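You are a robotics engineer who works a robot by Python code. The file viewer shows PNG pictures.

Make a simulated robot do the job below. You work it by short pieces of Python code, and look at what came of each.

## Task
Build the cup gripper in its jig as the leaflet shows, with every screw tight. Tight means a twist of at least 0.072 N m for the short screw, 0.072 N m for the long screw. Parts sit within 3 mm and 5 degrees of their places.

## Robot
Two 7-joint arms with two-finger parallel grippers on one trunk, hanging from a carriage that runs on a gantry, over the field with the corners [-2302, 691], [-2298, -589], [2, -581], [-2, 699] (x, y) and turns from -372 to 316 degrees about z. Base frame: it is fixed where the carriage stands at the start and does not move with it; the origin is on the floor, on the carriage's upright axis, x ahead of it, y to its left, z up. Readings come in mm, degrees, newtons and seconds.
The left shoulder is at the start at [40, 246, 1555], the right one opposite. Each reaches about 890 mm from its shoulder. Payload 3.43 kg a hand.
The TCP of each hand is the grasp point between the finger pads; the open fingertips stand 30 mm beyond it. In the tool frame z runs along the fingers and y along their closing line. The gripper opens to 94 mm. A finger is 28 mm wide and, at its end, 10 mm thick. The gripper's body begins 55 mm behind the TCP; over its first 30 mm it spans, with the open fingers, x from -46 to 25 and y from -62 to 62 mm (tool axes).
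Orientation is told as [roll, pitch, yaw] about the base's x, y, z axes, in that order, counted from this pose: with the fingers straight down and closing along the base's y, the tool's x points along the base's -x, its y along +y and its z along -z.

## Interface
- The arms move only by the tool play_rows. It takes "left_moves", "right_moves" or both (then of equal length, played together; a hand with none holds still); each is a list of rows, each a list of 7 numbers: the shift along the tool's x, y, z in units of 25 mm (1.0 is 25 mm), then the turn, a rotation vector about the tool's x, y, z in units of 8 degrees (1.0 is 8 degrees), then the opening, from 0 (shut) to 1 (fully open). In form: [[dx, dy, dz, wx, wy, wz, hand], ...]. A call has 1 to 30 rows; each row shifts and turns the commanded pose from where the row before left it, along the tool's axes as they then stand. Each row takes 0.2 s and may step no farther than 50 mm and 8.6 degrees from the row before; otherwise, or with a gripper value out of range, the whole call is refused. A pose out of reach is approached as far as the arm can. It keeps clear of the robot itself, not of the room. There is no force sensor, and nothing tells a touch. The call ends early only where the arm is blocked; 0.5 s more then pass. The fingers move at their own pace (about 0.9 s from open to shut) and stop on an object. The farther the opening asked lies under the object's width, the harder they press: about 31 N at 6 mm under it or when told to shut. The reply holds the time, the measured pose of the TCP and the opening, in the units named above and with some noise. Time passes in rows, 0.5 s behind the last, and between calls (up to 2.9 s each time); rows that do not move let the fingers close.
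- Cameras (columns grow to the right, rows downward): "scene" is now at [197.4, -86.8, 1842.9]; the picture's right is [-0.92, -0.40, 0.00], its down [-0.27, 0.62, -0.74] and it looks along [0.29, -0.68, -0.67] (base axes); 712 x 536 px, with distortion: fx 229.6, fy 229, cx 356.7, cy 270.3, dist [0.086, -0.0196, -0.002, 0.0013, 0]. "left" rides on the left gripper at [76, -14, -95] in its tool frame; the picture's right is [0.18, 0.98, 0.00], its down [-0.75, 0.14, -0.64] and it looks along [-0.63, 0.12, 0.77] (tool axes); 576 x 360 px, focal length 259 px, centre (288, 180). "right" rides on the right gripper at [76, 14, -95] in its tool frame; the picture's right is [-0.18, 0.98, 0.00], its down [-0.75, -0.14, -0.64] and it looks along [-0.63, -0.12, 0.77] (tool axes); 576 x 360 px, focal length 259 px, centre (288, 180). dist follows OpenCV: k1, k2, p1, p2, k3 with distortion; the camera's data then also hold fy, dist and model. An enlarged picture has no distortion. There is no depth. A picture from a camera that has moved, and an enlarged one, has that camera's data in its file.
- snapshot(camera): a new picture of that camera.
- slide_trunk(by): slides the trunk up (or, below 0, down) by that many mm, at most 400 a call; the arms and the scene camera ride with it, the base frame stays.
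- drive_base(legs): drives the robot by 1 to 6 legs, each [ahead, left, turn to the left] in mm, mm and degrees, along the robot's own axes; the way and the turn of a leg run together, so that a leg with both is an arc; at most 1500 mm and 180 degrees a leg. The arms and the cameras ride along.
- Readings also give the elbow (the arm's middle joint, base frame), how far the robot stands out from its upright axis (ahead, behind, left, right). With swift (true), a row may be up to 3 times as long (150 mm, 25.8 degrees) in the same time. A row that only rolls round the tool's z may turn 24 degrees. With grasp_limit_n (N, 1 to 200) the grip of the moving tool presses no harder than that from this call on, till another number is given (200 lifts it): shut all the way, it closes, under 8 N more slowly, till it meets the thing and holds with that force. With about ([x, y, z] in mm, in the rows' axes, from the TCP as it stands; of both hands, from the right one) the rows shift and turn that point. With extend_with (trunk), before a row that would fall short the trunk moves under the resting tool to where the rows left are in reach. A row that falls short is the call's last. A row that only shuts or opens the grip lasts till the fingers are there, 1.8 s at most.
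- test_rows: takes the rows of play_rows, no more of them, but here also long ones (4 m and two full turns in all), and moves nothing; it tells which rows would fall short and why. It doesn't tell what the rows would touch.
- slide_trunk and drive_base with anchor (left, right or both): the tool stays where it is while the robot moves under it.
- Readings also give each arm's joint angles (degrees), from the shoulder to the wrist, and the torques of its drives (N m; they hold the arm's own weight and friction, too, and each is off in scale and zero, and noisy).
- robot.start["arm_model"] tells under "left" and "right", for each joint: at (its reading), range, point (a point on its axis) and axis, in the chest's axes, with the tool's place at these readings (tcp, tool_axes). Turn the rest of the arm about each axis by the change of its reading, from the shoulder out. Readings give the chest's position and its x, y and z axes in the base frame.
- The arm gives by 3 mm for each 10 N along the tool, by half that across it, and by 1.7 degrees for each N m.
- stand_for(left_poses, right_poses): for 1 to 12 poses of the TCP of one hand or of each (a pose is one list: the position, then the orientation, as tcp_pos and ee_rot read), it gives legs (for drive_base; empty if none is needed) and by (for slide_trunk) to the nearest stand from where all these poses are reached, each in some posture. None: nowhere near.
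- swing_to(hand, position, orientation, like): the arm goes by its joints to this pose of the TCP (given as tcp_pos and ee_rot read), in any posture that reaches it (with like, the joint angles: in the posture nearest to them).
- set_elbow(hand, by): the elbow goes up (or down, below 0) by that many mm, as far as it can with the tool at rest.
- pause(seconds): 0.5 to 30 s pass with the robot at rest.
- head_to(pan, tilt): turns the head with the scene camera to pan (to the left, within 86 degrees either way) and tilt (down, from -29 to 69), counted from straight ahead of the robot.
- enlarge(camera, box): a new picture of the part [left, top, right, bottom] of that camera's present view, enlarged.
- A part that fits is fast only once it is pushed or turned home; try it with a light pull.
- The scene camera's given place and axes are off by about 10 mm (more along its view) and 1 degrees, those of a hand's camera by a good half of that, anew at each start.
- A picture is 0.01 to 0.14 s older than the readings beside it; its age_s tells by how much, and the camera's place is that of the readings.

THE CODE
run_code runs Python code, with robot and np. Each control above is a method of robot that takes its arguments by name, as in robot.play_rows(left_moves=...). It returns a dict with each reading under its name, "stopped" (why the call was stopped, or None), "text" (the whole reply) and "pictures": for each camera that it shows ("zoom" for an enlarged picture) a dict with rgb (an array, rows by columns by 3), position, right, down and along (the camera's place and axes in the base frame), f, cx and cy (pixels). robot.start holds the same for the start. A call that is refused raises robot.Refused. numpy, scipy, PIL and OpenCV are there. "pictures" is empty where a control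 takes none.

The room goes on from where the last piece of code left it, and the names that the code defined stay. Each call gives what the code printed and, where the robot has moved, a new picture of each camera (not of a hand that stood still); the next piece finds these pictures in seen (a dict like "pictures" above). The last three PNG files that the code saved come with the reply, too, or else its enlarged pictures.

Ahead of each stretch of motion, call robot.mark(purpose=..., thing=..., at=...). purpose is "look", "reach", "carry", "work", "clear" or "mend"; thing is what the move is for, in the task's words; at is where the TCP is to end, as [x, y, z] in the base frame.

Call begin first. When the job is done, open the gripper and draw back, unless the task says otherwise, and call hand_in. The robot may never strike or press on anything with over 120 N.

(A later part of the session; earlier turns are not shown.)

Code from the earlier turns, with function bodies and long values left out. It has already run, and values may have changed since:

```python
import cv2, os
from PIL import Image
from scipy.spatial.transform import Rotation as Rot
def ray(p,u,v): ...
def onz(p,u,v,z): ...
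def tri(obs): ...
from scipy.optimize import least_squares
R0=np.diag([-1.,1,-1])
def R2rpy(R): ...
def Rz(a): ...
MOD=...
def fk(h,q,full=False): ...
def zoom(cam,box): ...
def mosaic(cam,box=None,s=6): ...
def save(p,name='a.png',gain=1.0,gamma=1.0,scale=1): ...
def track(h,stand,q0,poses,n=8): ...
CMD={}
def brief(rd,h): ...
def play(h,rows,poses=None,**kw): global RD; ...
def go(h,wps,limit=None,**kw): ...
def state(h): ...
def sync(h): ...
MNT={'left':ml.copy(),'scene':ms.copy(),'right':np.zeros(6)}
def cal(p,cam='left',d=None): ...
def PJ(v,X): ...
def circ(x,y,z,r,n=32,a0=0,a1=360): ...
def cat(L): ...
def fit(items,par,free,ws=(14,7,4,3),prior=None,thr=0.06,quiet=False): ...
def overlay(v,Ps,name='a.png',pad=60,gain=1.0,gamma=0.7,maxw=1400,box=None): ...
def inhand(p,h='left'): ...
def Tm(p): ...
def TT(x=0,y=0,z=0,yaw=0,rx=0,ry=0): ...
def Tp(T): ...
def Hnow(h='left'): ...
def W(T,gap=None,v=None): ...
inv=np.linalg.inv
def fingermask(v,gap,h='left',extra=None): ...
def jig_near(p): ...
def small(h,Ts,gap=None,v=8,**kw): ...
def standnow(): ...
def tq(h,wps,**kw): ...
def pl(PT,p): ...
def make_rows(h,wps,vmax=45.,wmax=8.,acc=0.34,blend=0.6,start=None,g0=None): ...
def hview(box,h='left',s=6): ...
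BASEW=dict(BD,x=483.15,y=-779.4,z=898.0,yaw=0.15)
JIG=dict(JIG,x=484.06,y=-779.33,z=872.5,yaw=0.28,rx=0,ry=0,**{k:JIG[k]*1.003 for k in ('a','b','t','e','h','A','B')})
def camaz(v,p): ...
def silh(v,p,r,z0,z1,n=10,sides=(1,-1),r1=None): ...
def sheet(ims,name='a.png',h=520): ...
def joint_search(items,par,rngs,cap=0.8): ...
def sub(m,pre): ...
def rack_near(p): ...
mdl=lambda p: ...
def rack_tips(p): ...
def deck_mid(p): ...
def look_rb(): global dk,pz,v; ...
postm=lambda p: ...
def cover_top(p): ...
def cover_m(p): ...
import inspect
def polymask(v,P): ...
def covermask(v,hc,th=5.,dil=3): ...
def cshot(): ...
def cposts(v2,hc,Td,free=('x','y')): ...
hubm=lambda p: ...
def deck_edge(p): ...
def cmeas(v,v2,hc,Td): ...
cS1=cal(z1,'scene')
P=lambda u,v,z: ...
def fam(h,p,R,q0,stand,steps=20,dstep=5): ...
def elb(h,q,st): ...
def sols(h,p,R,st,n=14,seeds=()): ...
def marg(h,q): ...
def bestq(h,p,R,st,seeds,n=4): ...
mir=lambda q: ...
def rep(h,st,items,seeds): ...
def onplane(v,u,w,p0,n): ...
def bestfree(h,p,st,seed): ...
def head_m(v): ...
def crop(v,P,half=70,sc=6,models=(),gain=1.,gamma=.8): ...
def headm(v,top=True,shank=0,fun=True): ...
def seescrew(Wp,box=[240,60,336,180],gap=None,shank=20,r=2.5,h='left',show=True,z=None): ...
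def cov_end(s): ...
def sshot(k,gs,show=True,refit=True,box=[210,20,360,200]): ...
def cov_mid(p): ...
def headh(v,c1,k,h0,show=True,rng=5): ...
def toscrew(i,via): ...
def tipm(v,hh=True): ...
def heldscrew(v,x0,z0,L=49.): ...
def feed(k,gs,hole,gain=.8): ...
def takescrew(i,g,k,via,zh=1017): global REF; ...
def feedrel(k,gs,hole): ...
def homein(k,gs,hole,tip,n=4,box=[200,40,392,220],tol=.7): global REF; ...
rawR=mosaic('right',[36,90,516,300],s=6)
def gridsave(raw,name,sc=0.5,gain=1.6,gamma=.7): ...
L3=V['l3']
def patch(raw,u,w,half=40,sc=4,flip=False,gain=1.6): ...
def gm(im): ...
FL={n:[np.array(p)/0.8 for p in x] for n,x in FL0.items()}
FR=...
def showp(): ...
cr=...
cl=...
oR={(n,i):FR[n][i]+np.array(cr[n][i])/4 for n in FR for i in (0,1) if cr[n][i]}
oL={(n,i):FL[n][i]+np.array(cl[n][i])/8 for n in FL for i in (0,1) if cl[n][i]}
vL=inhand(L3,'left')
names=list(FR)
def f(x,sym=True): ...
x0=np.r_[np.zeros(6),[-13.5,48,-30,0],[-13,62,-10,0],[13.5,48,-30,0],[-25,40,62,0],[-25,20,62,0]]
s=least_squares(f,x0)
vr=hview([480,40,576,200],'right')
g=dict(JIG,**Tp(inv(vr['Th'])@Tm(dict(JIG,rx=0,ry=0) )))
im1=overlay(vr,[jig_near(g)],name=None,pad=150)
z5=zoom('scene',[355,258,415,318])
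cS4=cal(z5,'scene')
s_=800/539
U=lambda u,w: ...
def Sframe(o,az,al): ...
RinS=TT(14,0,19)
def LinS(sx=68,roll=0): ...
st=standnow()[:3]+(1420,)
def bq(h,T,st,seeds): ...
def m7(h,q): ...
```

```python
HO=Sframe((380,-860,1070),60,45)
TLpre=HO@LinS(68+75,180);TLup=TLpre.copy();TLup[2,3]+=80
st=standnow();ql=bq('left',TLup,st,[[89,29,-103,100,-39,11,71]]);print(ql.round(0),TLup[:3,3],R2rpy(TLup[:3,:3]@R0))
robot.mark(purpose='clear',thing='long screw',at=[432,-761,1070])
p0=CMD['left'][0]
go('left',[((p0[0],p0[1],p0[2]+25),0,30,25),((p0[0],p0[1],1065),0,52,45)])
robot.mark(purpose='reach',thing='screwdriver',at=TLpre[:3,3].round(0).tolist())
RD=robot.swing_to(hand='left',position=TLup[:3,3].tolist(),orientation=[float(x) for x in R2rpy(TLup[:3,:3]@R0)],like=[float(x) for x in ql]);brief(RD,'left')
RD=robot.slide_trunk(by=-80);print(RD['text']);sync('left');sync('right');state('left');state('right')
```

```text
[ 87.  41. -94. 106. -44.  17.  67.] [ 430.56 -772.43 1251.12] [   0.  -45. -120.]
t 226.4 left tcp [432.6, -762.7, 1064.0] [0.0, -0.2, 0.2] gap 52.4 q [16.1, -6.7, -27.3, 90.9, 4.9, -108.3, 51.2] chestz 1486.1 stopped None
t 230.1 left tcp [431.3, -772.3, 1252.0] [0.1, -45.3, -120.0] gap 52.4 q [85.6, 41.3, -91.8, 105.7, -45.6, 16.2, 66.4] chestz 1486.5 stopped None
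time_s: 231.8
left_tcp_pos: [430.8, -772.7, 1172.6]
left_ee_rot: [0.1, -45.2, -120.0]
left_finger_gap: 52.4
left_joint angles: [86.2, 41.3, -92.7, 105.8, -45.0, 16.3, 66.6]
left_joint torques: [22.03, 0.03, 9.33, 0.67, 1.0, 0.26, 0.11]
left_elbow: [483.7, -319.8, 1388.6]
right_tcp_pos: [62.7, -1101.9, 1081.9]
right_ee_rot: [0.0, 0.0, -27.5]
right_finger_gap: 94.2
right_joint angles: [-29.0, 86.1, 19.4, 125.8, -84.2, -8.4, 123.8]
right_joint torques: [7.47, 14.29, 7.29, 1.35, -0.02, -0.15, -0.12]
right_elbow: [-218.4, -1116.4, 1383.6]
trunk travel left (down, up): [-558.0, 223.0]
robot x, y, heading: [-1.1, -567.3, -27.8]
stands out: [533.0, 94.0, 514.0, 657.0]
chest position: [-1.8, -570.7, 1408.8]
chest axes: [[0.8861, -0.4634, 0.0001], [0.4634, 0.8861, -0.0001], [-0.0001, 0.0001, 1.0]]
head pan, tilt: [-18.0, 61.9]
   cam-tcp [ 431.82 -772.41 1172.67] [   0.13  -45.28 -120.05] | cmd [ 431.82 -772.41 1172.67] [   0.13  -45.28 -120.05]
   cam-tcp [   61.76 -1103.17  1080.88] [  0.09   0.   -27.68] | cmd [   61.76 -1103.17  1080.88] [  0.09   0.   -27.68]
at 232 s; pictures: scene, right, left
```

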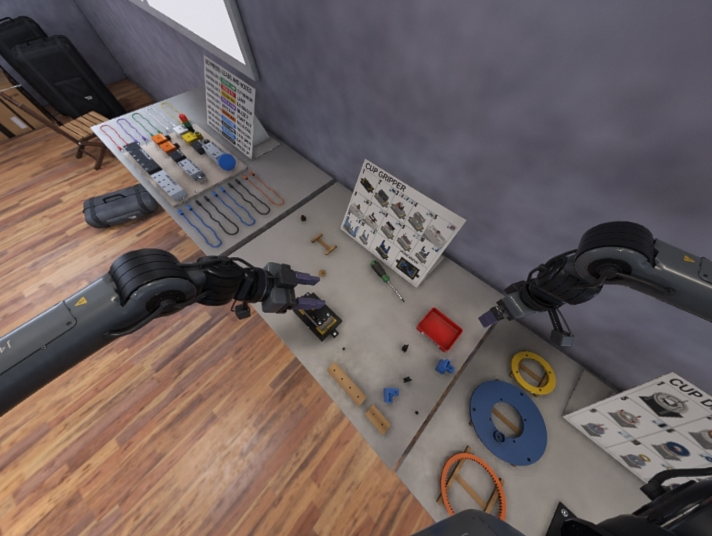

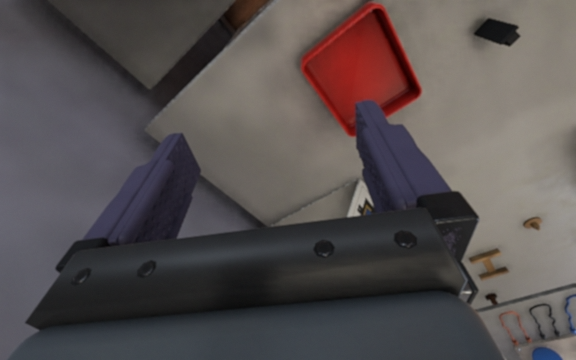

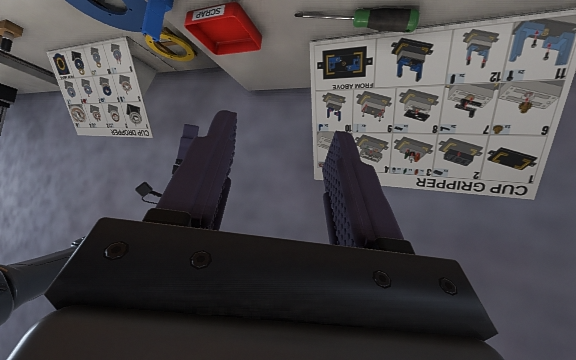

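```python
rawS=mosaic('left',[285,0,429,45]);wS=cal(rawS,'left');save(rawS,'a.png',gain=1.5,gamma=.8,scale=1.6)
rawF=mosaic('left',[305,20,576,130]);Image.fromarray(np.clip(255*(rawF['rgb'][::-1,::-1]/255.*1.7)**.8,0,255).astype(np.uint8)).save('b.png')
```

```text
at 232 s; pictures: a.png, b.png
```

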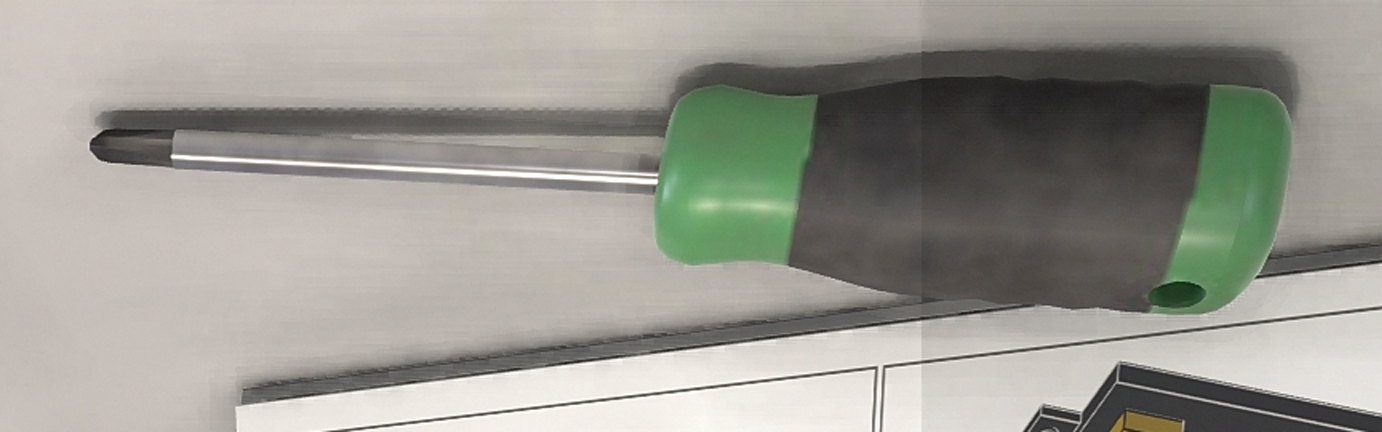

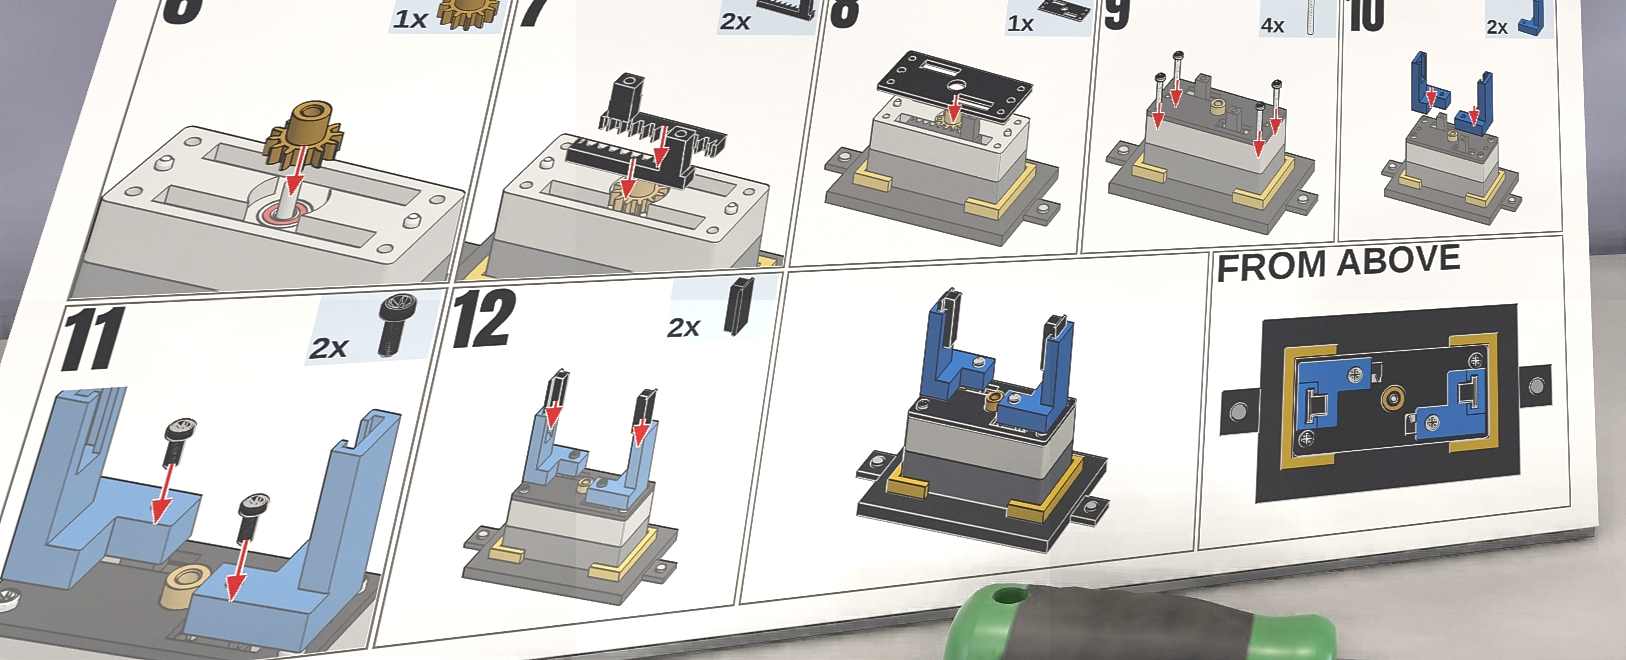

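```python
P3_={}
for nm,a,b,c in [('hole',(535,308),(782,173),(1177,293)),('shaft',(705,655),(932,410),(660,173)),('tip',(932,1052),(1137,676),(90,147)),('black',(893,988),(1104,634),(173,149))]:
    X,e=tri([(cS1,a[0]/2,a[1]/2),(cS4,*U(*b)),(wS,c[0]/1.6,c[1]/1.6)]);P3_[nm]=X;print(nm,X.round(1),e)
ax=P3_['shaft']-P3_['black'];ax/=np.linalg.norm(ax);print(ax,np.degrees(np.arctan2(ax[1],ax[0])),np.degrees(np.arcsin(ax[2])))
def profile_pt(v,u,w,o,ax):
    c,d=ray(v,u,w);A=np.c_[ax,-d];t=np.linalg.lstsq(A,c-o,rcond=None)[0];return t[0],np.linalg.norm(o+ax*t[0]-c-d*t[1])
for uv in [(680,100),(720,86),(760,93),(815,96),(860,86),(920,79),(980,76),(1050,79),(1130,82),(1210,85),(1260,90),(1285,110),(1292,150),(665,250),(700,265),(750,262),(790,266),(850,285),(920,297),(1000,304),(1080,309),(1150,312),(1210,310),(1255,280)]:
    print(uv,np.round(profile_pt(wS,uv[0]/1.6,uv[1]/1.6,P3_['shaft'],ax),1))
```

```text
hole [  477.4 -1081.7   882.1] [0.19, 0.77, 0.62]
shaft [  392.3 -1061.2   861.8] [0.81, 1.23, 0.46]
tip [  291.9 -1040.2   856.5] [0.34, 0.56, 0.3]
black [  307.4 -1043.    857.5] [0.23, 0.64, 0.52]
[ 0.98 -0.21  0.05] -12.113753666274356 2.826780212328005
(680, 100) [ 1.1 10.7]
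(720, 86) [ 7.4 13. ]
(760, 93) [14.3 12.2]
(815, 96) [23.4 12.1]
(860, 86) [30.5 13.8]
(920, 79) [40.  15.1]
(980, 76) [49.6 15.8]
(1050, 79) [60.8 15.8]
(1130, 82) [73.4 15.8]
(1210, 85) [86.  15.8]
(1260, 90) [93.8 15.4]
(1285, 110) [98.5 12.8]
(1292, 150) [101.2   7.3]
(665, 250) [ 2.4 11.4]
(700, 265) [ 8.8 13.4]
(750, 262) [17.3 12.6]
(790, 266) [24.2 12.9]
(850, 285) [34.9 15.2]
(920, 297) [47.1 16.5]
(1000, 304) [60.5 16.8]
(1080, 309) [73.8 16.9]
(1150, 312) [85.3 16.8]
(1210, 310) [94.8 16. ]
(1255, 280) [100.7  11.3]
at 232 s; pictures: none, as the robot has not moved
```

```python
SD0=dict(x=392.3,y=-1061.2,z=862.2,yaw=-12.1,rx=0,ry=-2.8)
G=(Tm(SD0)@[14,0,0,1])[:3];print(G)
wps=[((230,-1055,1020),-20,70,45),((392,-1058,940),-12.1,52,40),((G[0],G[1]+1,921),-12.1,52,18)]
rows,poses=make_rows('right',wps);print(len(rows),robot.test_rows(right_moves=rows)['text'])
for q,e,em in track('right',standnow(),RD['right_joint angles'],[(np.array(w[0],float),[0,0,w[1]]) for w in wps]): print(q.round(0),round(e,1),elb('right',q,standnow()).round(0))
```

```text
[  405.97 -1064.13   862.88]
12 right hand would fall short: row 7, 8, 9, 10, 11, 12 (row 7: joint 1, 2 at its end (1 is at the shoulder); short by 38.0 mm and 2.0 degrees; another posture of the arm reaches the last pose; with extend_with the robot looks for a place from which the rows are in reach)
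[-63. 141.  24. 110. -38.   5. 144.] 0.1 [   53. -1105.  1507.]
[-63. 144.  25. 104. -27.   4. 136.] 132.7 [   66. -1097.  1511.]
[-63. 144.  25. 104. -27.   3. 136.] 152.8 [   66. -1097.  1511.]
at 232 s; pictures: scene
```

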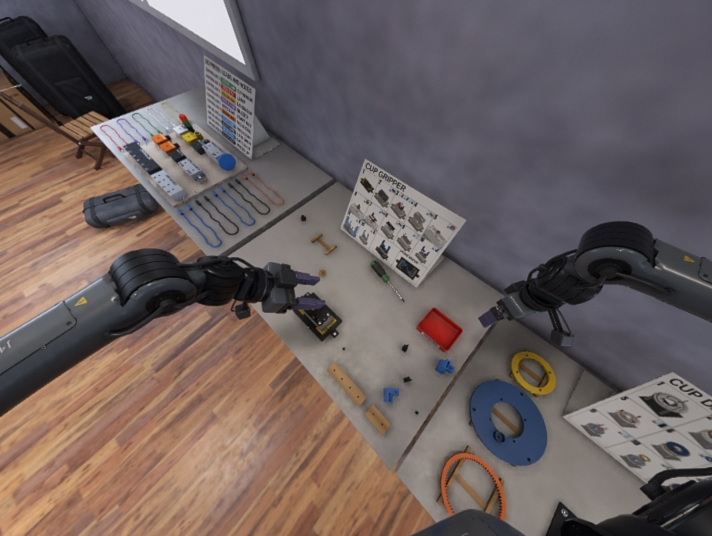

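```python
st=standnow();Pt=np.array([385,-1045,990.])
qt=bestq('right',Pt,-12.1,st,[[75,25,-115,70,-55,5,120]],0);print(qt.round(0))
def wpts(h,q,st):
    pp,RR,pts,axs=fk(h,q,True);f=lambda x:Rz(st[2])@x+[st[0],st[1],st[3]];return f(pp),Rz(st[2])@RR,f(pts[3]),f(pts[4]),f(pts[5])
q0=np.array(RD['right_joint angles'])
for s in np.linspace(0,1,9):
    p,R,el,w5,w6=wpts('right',q0+(qt-q0)*s,st);print(p.round(0),R[:,2].round(2),'el',el.round(0),'wrist',w6.round(0))
```

```text
[  90.   28. -122.   74.  -60.    9.  123.]
[   61. -1102.  1083.] [-0.  0. -1.] el [ -220. -1117.  1383.] wrist [   61. -1102.  1273.]
[   75. -1083.  1041.] [ 0.06  0.16 -0.99] el [ -222. -1109.  1338.] wrist [   64. -1114.  1228.]
[  111. -1049.  1001.] [ 0.11  0.31 -0.94] el [ -200. -1104.  1294.] wrist [   89. -1108.  1181.]
[  160. -1005.   972.] [ 0.14  0.43 -0.89] el [ -157. -1103.  1259.] wrist [  133. -1087.  1141.]
[ 211. -962.  952.] [ 0.12  0.5  -0.86] el [  -98. -1104.  1242.] wrist [  189. -1057.  1115.]
[ 258. -931.  942.] [ 0.06  0.51 -0.86] el [  -32. -1103.  1248.] wrist [  246. -1028.  1105.]
[ 299. -929.  938.] [ 0.01  0.43 -0.9 ] el [   34. -1099.  1277.] wrist [  298. -1010.  1109.]
[ 340. -966.  948.] [-0.02  0.26 -0.97] el [   92. -1089.  1327.] wrist [  344. -1014.  1131.]
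[  385. -1045.   990.] [-0.  0. -1.] el [  134. -1071.  1394.] wrist [  385. -1045.  1180.]
at 232 s; pictures: none, as the robot has not moved
```

```python
Pt=np.array([385,-1045,1025.]);qt=bestq('right',Pt,-12.1,st,[[90,28,-122,74,-60,9,123]],0)
robot.mark(purpose='reach',thing='screwdriver',at=[406,-1064,884])
RD=robot.swing_to(hand='right',position=Pt.tolist(),orientation=[0,0,-12.1],like=[float(x) for x in qt]);brief(RD,'right');sync('right')
go('right',[((402,-1060,945),-12.1,52,40),((G[0],G[1]+1,921),-12.1,52,18)]);state('right')
vr=hview([200,0,392,240],'right')
PROF=[(2,11.4),(8,13.2),(14,12.5),(20,12.3),(24,12.6),(30,13.9),(35,14.9),(42,15.7),(50,16.2),(60,16.3),(75,16.3),(86,16.3),(92,16.0)]
def sdm(v,handle=True,shaft=True,x0=0,x1=100,s0=-84,s1=-3):
    """screwdriver silhouette; origin at the handle's front, x toward the butt"""
    def m(p):
        c=(inv(Tm(p))@np.r_[v['position'],1])[:3];d=np.hypot(c[1],c[2]);a0=np.arctan2(c[2],c[1]);P=[];T=[]
        pts=[]
        if shaft: pts+=[(x,p.get('rsh',3.0),0) for x in np.linspace(s0,s1,18)]
        if handle:
            xs=np.arange(max(6,x0),min(90,x1),3.);f=lambda x:np.interp(x,*np.array(PROF).T)*p.get('k',1)
            pts+=[(x,f(x),(f(x+1.5)-f(x-1.5))/3) for x in xs]
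        for x,r,dr in pts:
            cs=np.clip((r+dr*(c[0]-x))/d,-1,1)
            for s in (1,-1):
                a=a0+s*np.arccos(cs);P.append([x,r*np.cos(a),r*np.sin(a)]);t=np.array([1,dr*np.cos(a),dr*np.sin(a)]);T.append(t/np.linalg.norm(t))
        return pl((np.array(P),np.array(T)),p)
    return m
g=dict(Tp(inv(vr['Th'])@Tm(SD0)));print(g)
overlay(vr,[sdm(vr)(g)],pad=100)
```

```text
t 237.1 right tcp [383.5, -1044.4, 1024.0] [0.0, -0.2, -12.3] gap 94.2 q [91.0, 30.7, -115.1, 76.5, -66.0, 6.3, 121.6] chestz 1410.8 stopped None
t 238.7 right tcp [407.1, -1062.8, 922.0] [0.1, 0.0, -11.8] gap 51.7 q [78.6, 20.6, -117.8, 53.0, -57.8, 9.5, 112.0] chestz 1410.8 stopped None
   cam-tcp [  405.   -1062.85   922.3 ] [  0.06  -0.17 -11.84] | cmd [  405.97 -1063.13   921.  ] [  0.    0.  -12.1]
{'x': -12.943215194419054, 'y': -1.0601285721082832, 'z': -60.06648386216216, 'rx': -0.06492578410900625, 'ry': -2.634385506024519, 'yaw': -0.25695358494814113}
at 239 s; pictures: scene, right, a.png
```

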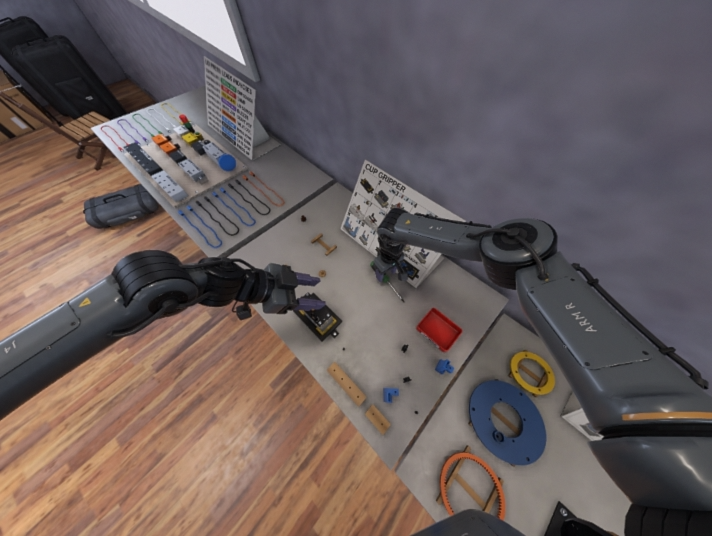

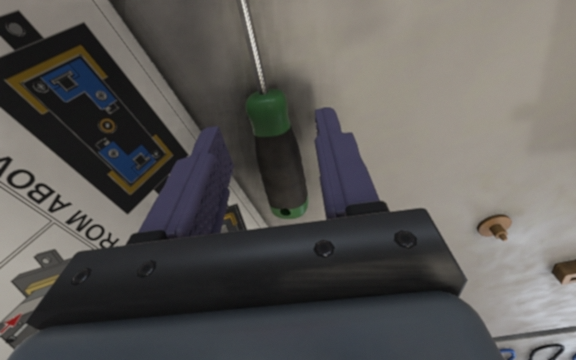

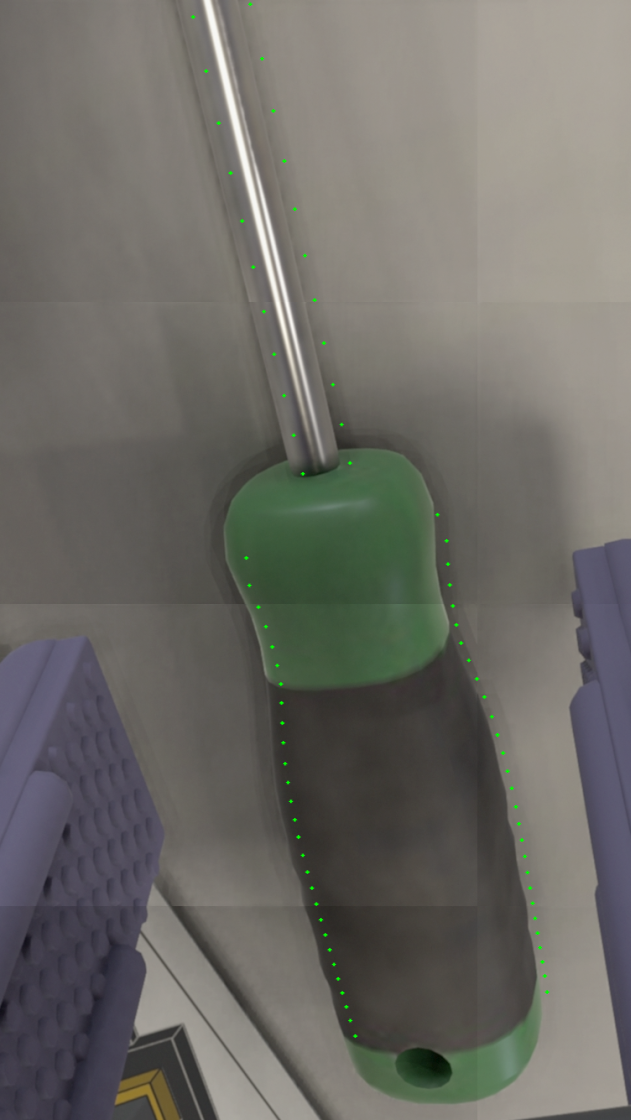

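```python
m=sdm(vr,s0=-50);vr['mask']=fingermask(vr,52)
g=joint_search([(vr,m)],dict(g,k=1,rsh=3.0),dict(y=(3,.3),x=(3,.5),yaw=(1,.5)))
g=fit([(vr,m)],g,['x','y','yaw','k','rsh'],ws=(8,5,3))
overlay(vr,[m(g)],pad=100)
SDW=Tp(vr['Th']@Tm(g));print(SDW)
Tg=Hnow('right')@TT(g['x']+14,g['y']+14*np.radians(g['yaw']),-38,g['yaw']);print(Tp(Tg))
```

```text
fit: n 67 of 92 inl 63 med 0.18 x=-13.32(0.31) y=-2.37(0.02) yaw=-0.32(0.03) k=1.02(0.00) rsh=3.12(0.02)
{'x': 391.66111630154677, 'y': -1062.4009713385308, 'z': 862.1974411424051, 'rx': 0.0001919289400518888, 'ry': -2.799924798481595, 'yaw': -12.166345144811991}
{'x': 406.1228161645656, 'y': -1065.6645536145975, 'z': 883.0, 'rx': 0.0, 'ry': 0.0, 'yaw': -12.423289673817637}
at 239 s; pictures: a.png
```

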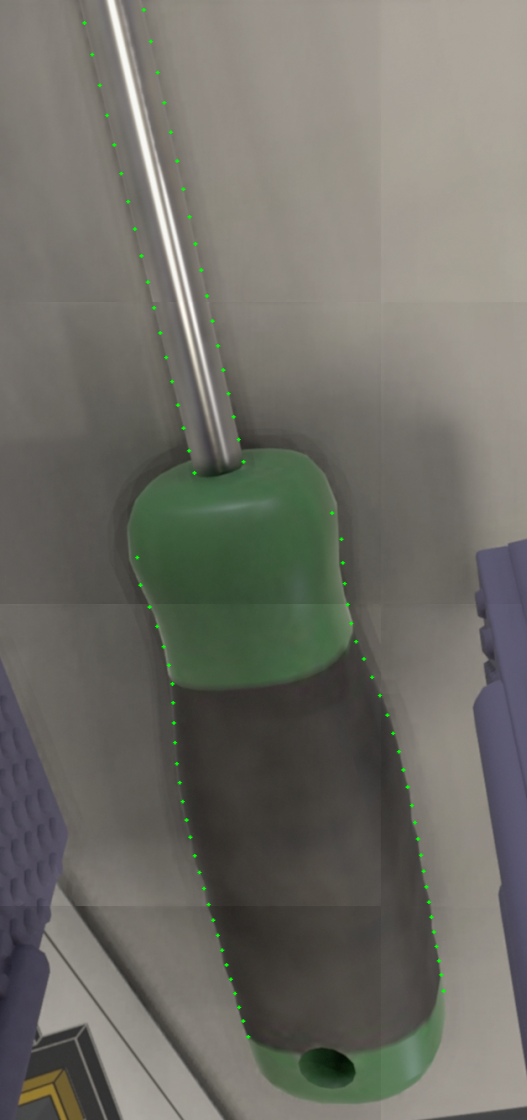

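```python
H0=Hnow('right');Tg[2,3]=884
Tm_=Tg.copy();Tm_[2,3]=905
rows,poses=make_rows('right',[W(Tm_,48,14),W(Tg,44,12)],acc=.5,blend=.3);rows+=[[0,0,0,0,0,0,0]]
play('right',rows,poses,grasp_limit_n=200);state('right');GRASP_R=Hnow('right').copy()
vr=hview([200,0,392,260],'right');vr['mask']=fingermask(vr,RD['right_finger_gap'])
m=sdm(vr,s0=-50);g=dict(g,**Tp(inv(vr['Th'])@Tm(SDW)));g['y']=0
g=joint_search([(vr,m)],g,dict(y=(1.5,.3),yaw=(2,.3)));g=fit([(vr,m)],g,['y','yaw','z','ry'],ws=(6,4,3),prior=dict(z=1,ry=1));print(g)
overlay(vr,[m(g)],pad=100)
```

```text
t 240.8 right tcp [408.0, -1065.6, 884.4] [0.1, -0.1, -12.2] gap 27.7 q [74.4, 17.1, -118.7, 44.6, -55.2, 11.5, 109.6] chestz 1407.1 stopped None
   cam-tcp [  406.09 -1066.24   883.24] [  0.17  -0.13 -12.22] | cmd [  406.12 -1065.66   884.  ] [  0.     0.   -12.42]
fit: n 43 of 92 inl 40 med 0.11 y=0.36(0.11) yaw=-0.11(0.19) z=-22.88(0.57) ry=-4.68(0.93)
{'x': -14.965817241030436, 'y': 0.36100337263212795, 'z': -22.877250235160762, 'rx': -0.17216664485283206, 'ry': -4.680186513055462, 'yaw': -0.11485333030258689, 'k': 1.0190338318923617, 'rsh': 3.122318279074585}
at 241 s; pictures: scene, right, a.png
```

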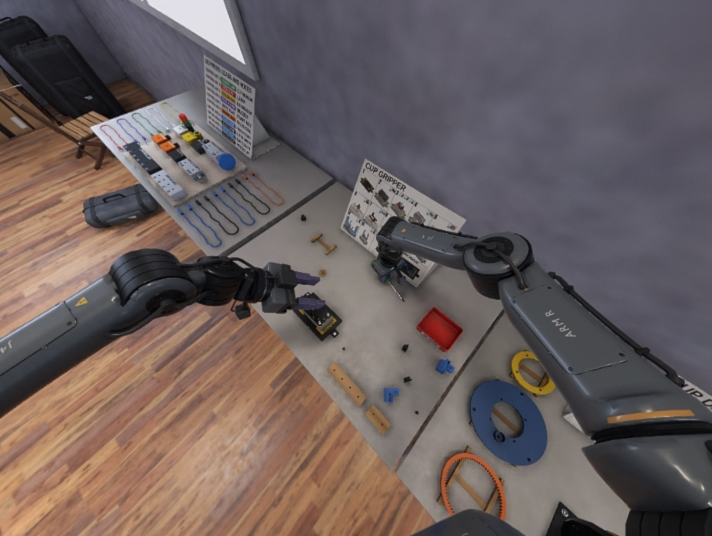

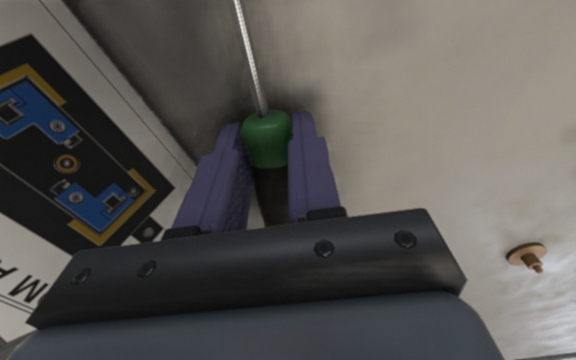

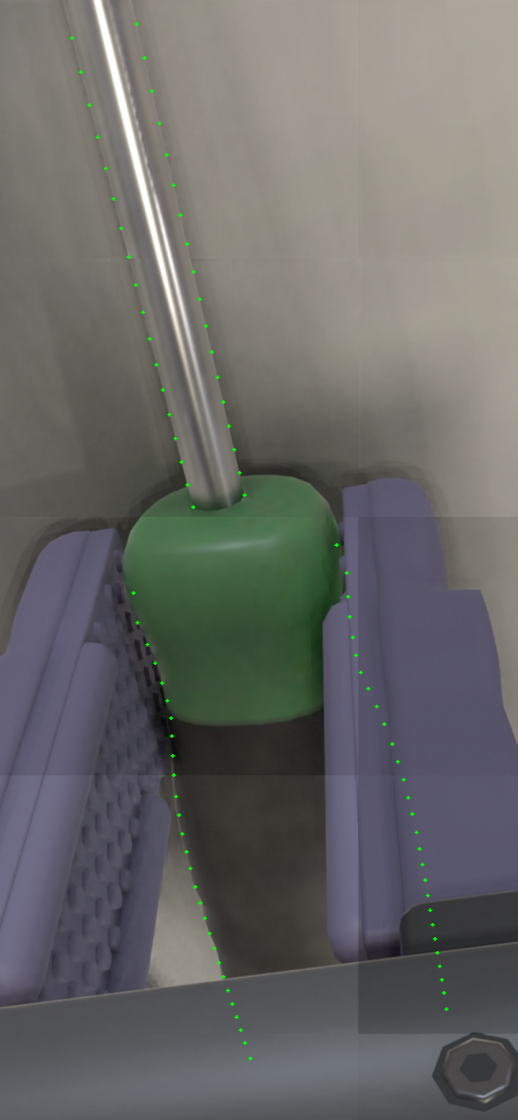

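```python
SinR=TT(-14.7,0,-22,0,0,-3.5)
TR=HO@TT(-8,0,0)@inv(SinR);TR0=HO@TT(-45,0,0)@inv(SinR);print(Tp(TR))
robot.mark(purpose='carry',thing='screwdriver',at=TR[:3,3].round(0).tolist())
H0=Hnow('right')
Rm=Rot.from_matrix(H0[:3,:3])*Rot.from_rotvec(0.25*(Rot.from_matrix(H0[:3,:3]).inv()*Rot.from_matrix(TR[:3,:3])).as_rotvec())
Tmid=np.eye(4);Tmid[:3,:3]=Rm.as_matrix();Tmid[:3,3]=[395,-1005,1000]
wps=[W(TT(0,4,38)@H0,None,22),W(Tmid,None,40),W(TR0,None,40),W(TR,None,20)]
rows,poses=tq('right',wps)
tips=np.array([p+(R@R0)@[-117,0,-28] for p,R in poses]);print(tips.round(0).tolist())
go('right',wps);state('right')
```

```text
{'x': 375.3875768926798, 'y': -867.9889511678831, 'z': 1090.560686316637, 'rx': -6.3611093629270335e-15, 'ry': -41.500000000000014, 'yaw': 60.00000000000001}
16 every row is in reach
[[292.0, -1040.0, 863.0], [292.0, -1038.0, 878.0], [290.0, -1033.0, 901.0], [287.0, -1025.0, 923.0], [285.0, -1015.0, 944.0], [285.0, -1009.0, 953.0], [287.0, -1005.0, 954.0], [290.0, -999.0, 954.0], [295.0, -993.0, 955.0], [301.0, -985.0, 957.0], [309.0, -976.0, 959.0], [317.0, -965.0, 962.0], [328.0, -953.0, 966.0], [334.0, -940.0, 978.0], [338.0, -932.0, 987.0], [341.0, -928.0, 992.0]]
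t 244.5 right tcp [375.8, -868.8, 1093.7] [0.3, -41.5, 60.1] gap 27.7 q [89.6, 47.2, -110.1, 106.5, -34.0, 14.5, 63.4] chestz 1407.1 stopped None
   cam-tcp [ 375.61 -870.55 1091.34] [  0.39 -41.55  59.96] | cmd [ 375.39 -867.99 1090.56] [ -0.  -41.5  60. ]
at 244 s; pictures: scene, right
```

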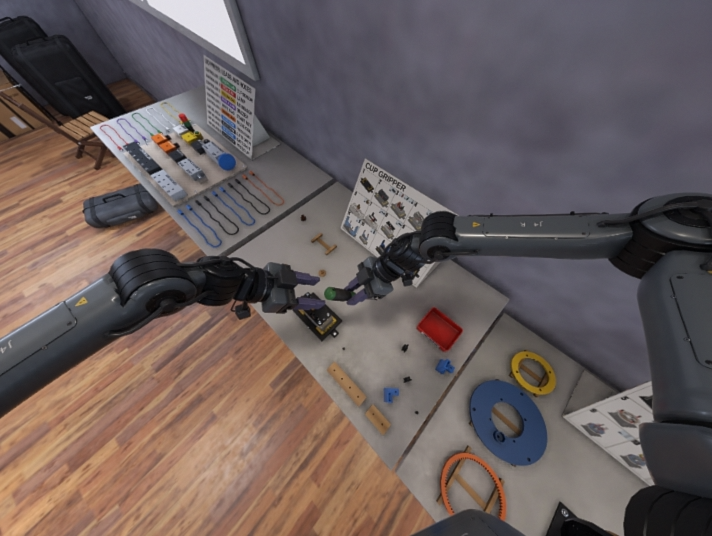

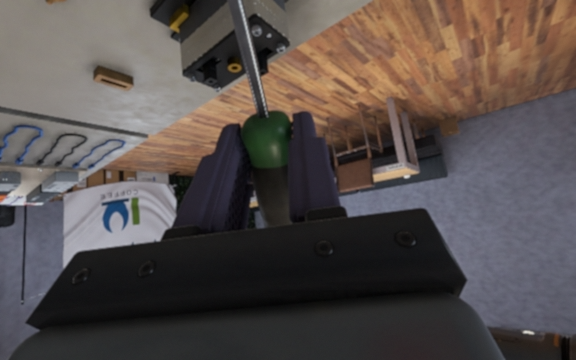

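```python
vl=hview([220,20,364,200],'left');vr=hview([200,0,344,240],'right')
Sw=vr['Th']@SinR;g=dict(Tp(inv(vl['Th'])@Sw),k=1.02,rsh=3.12);print(g)
overlay(vl,[sdm(vl)(g),pl((np.array([[-102.,0,0],[0,0,0],[102,0,0]]),np.ones((3,3))),g)],pad=200,gain=1.3)
```

```text
{'x': 2.3002869401004773, 'y': 0.6668940611941707, 'z': -153.57433455222184, 'rx': 173.35597790379822, 'ry': -89.69140605862582, 'yaw': 6.9419809858263894, 'k': 1.02, 'rsh': 3.12}
at 244 s; pictures: a.png
```

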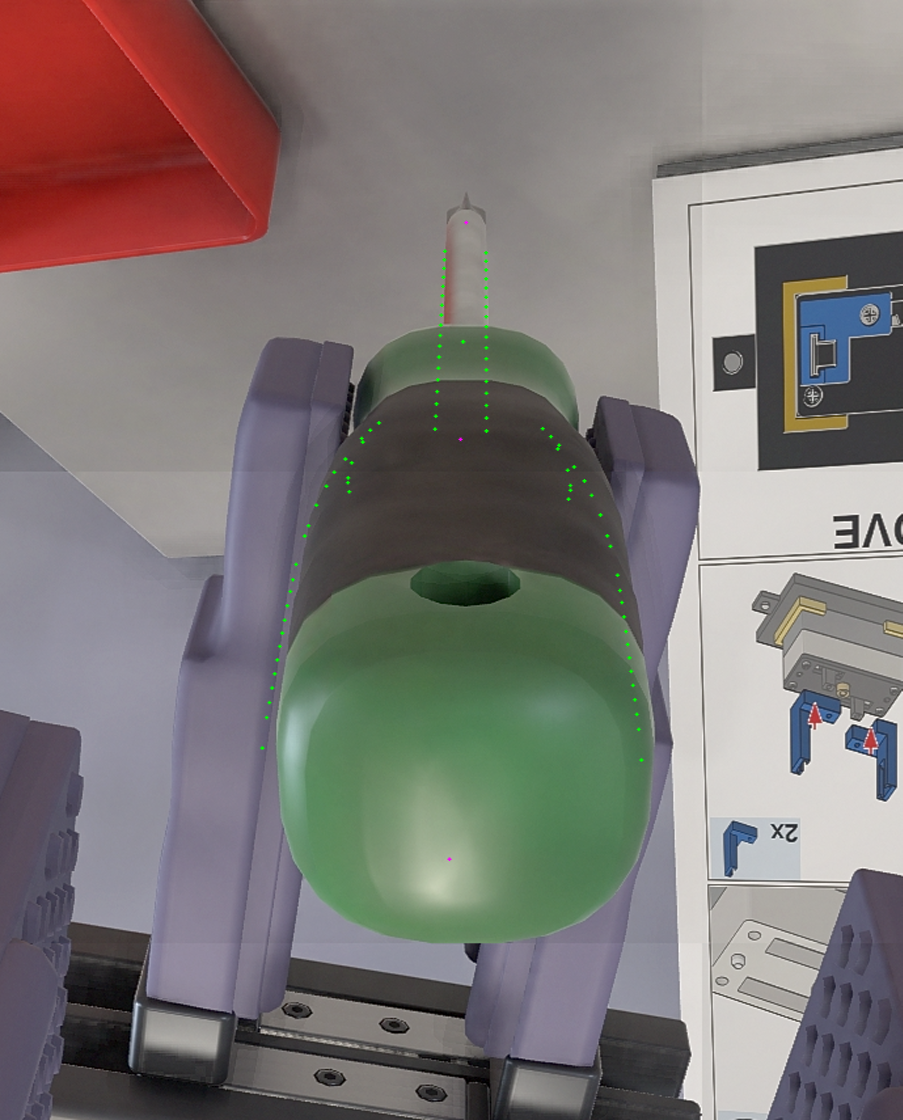

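```python
def hcrop(v,u,w,half=40,sc=8,gain=1.3):
    M=np.array([[sc,0,-(u-.5)*sc+half*sc-.5],[0,sc,-(w-.5)*sc+half*sc-.5]],np.float32)
    im=cv2.warpAffine(np.clip(255*(v['rgb']/255.*gain)**.8,0,255).astype(np.uint8),M,(2*half*sc,2*half*sc),flags=cv2.INTER_CUBIC)
    for t in range(-half+10,half,10): cv2.circle(im,(half*sc+t*sc,half*sc),1,(255,0,0),-1);cv2.circle(im,(half*sc,half*sc+t*sc),1,(255,0,0),-1)
    return im
print(vl['rgb'].shape)
sheet([hcrop(vl,446,205),hcrop(vl,445,345),hcrop(vl,445,560)],h=470)
z6=zoom('scene',[290,255,400,337]);cS5=cal(z6,'scene');save(z6,'b.png',scale=2,gain=1.2,gamma=.8)
```

```text
(1080, 864, 3)
at 244 s; pictures: a.png, b.png
```

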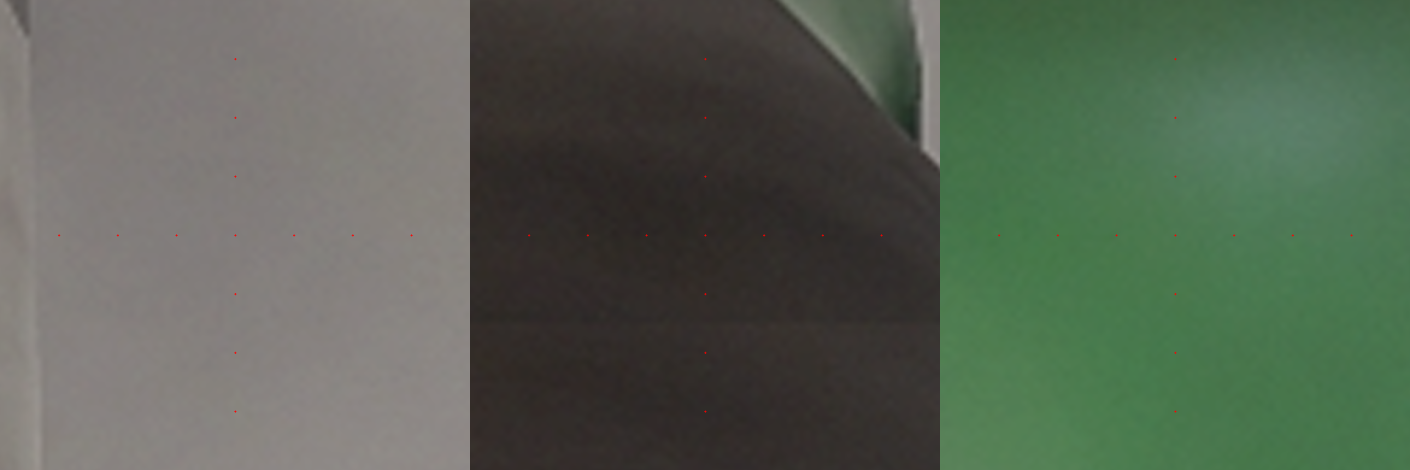

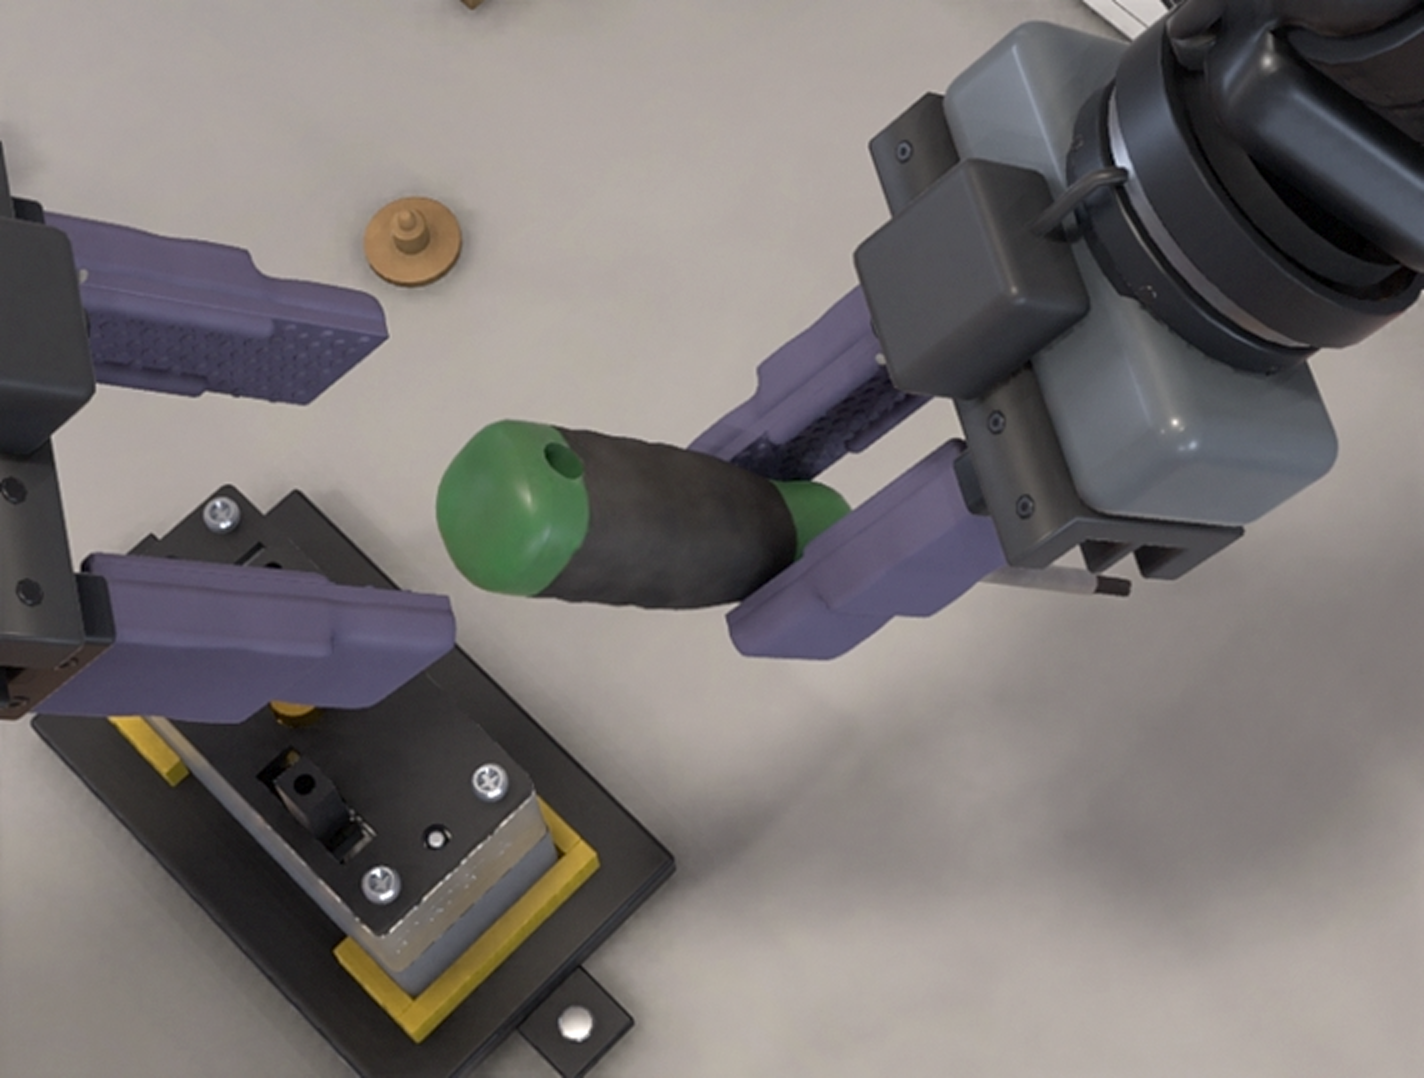

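```python
Sg=Tm(g);pts={'tip':(Sg@[-102,0,0,1])[:3],'ring':(Sg@[86,0,-16.3,1])[:3],'far':(Sg@[94,0,15.5,1])[:3],'collar':(Sg@[7,0,-14,1])[:3]}
ims=[]
for n,P_ in pts.items():
    u,w=PJ(vl,np.array([P_]))[0];print(n,P_.round(1),round(u,1),round(w,1));ims.append(hcrop(vl,u,w,60,6))
Image.fromarray(np.vstack([np.hstack(ims[:2]),np.hstack(ims[2:])])).save('a.png')
```

```text
tip [   1.8    0.6 -255.6] 396.0 169.9
ring [-13.5   0.6 -67.5] 411.9 451.5
far [ 18.3   0.8 -59.7] 360.5 737.8
collar [ -11.7    0.6 -146.5] 408.4 256.4
at 244 s; pictures: a.png
```

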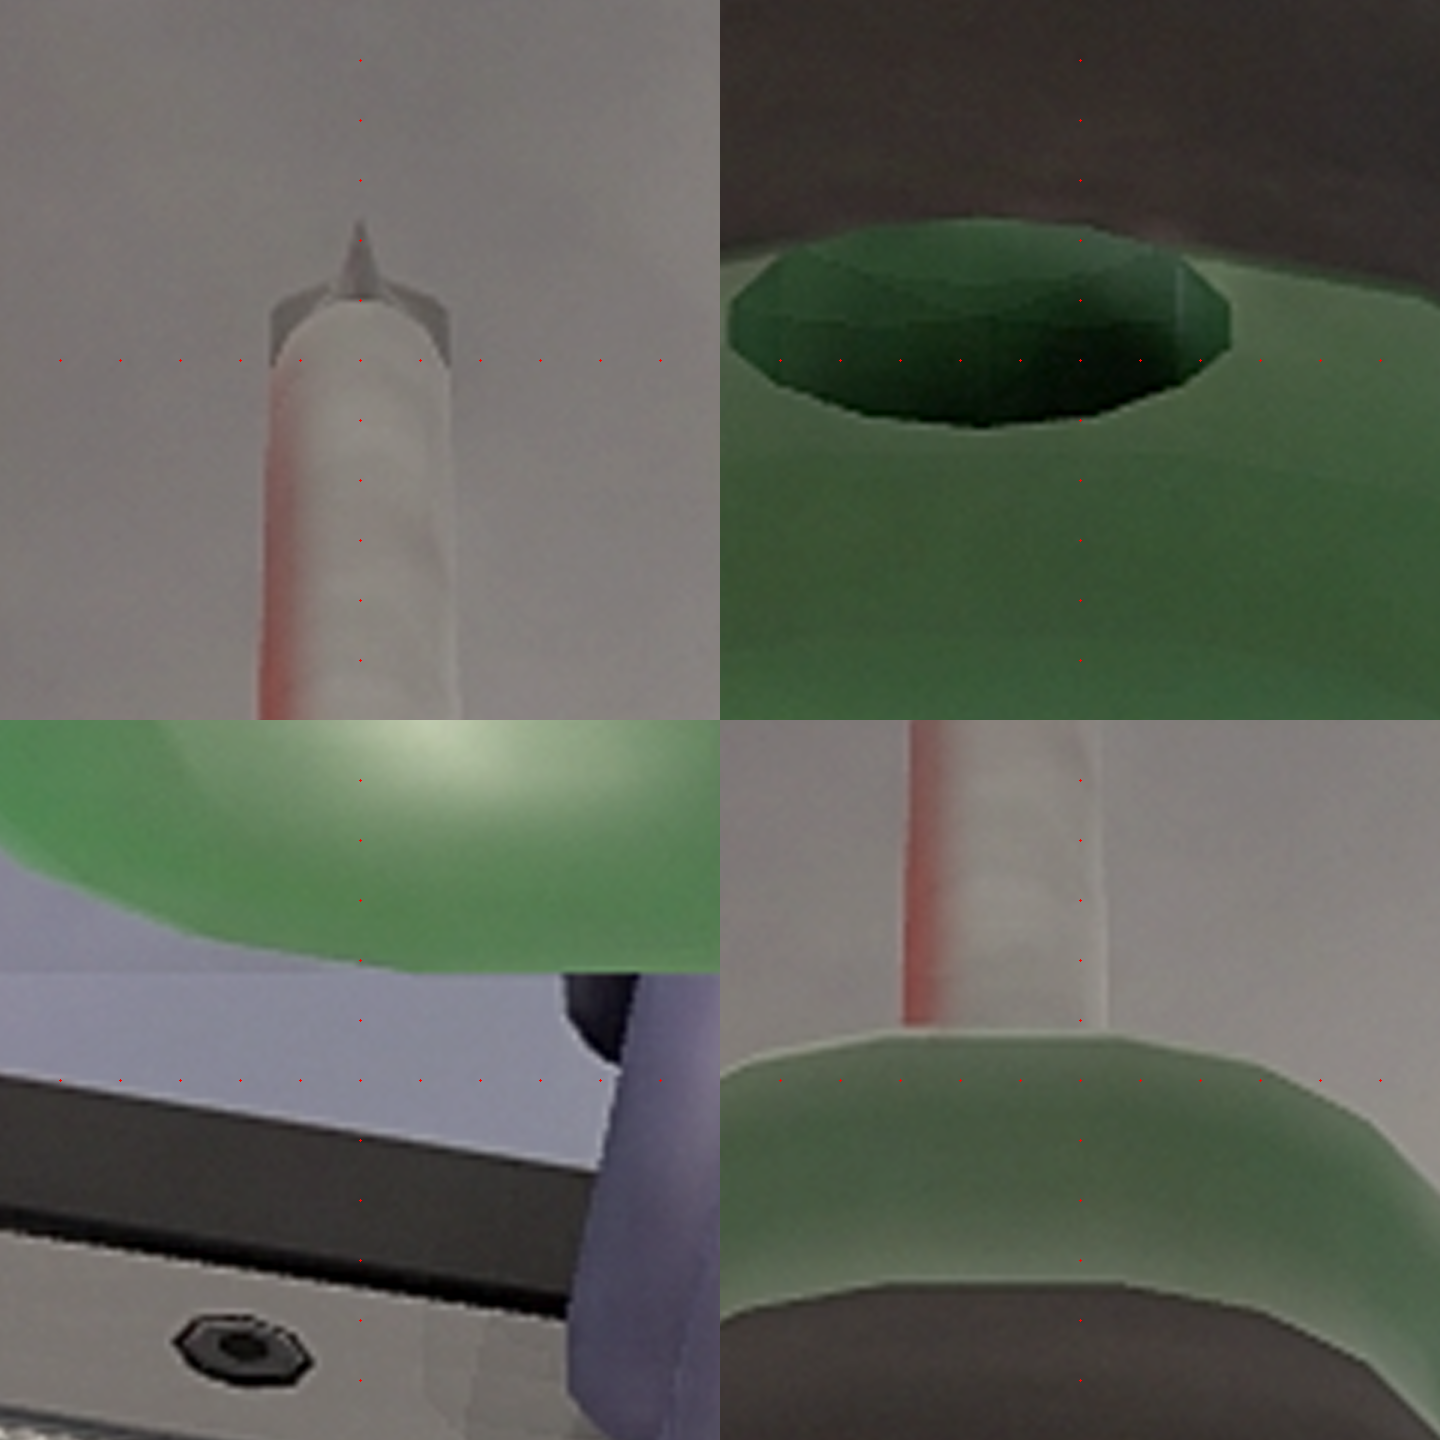

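```python
H0=Hnow('left');Tg=H0@TT(0.2,1.3,-85.0,0,-0.34,0.28)@TT(0,0,0,9)
robot.mark(purpose='reach',thing='screwdriver',at=Tg[:3,3].round(0).tolist())
small('left',[Tg@TT(0,0,45),Tg],gap=48,v=20);state('left')
def bitm(v,n=14):
    """origin at the bit's tip, z toward the handle"""
    def m(p):
        az,d=camaz(v,p);L=[silh(v,p,3.12,17,p.get('top',50),n),circ(0,0,15.6,3.12,12,az-65,az+65)]
        return pl(cat(L),p)
    return m
vl=hview([240,20,360,140],'left')
b=dict(x=0,y=0,z=-170.6,rx=0,ry=0,yaw=0);m=bitm(vl)
b=joint_search([(vl,m)],b,dict(x=(3,.25),y=(3,.25)));b=fit([(vl,m)],b,['x','y','rx'],ws=(3,2))
Image.fromarray(crop(vl,[b['x'],b['y'],b['z']+15],110,5,[m(b)],gain=1.3)).save('a.png')
```

```text
t 246.3 left tcp [403.1, -824.7, 1112.7] [-9.2, -44.0, -107.5] gap 49.5 q [79.0, 31.2, -93.0, 98.4, -42.9, 10.1, 73.0] chestz 1407.1 stopped None
   cam-tcp [ 403.9  -824.2  1112.78] [  -9.18  -43.98 -107.56] | cmd [ 402.8  -825.55 1113.  ] [  -9.09  -44.26 -107.44]
fit: n 31 of 40 inl 31 med 0.28 x=0.31(0.06) y=-0.88(0.14) rx=-0.09(0.24)
at 246 s; pictures: scene, left, a.png
```

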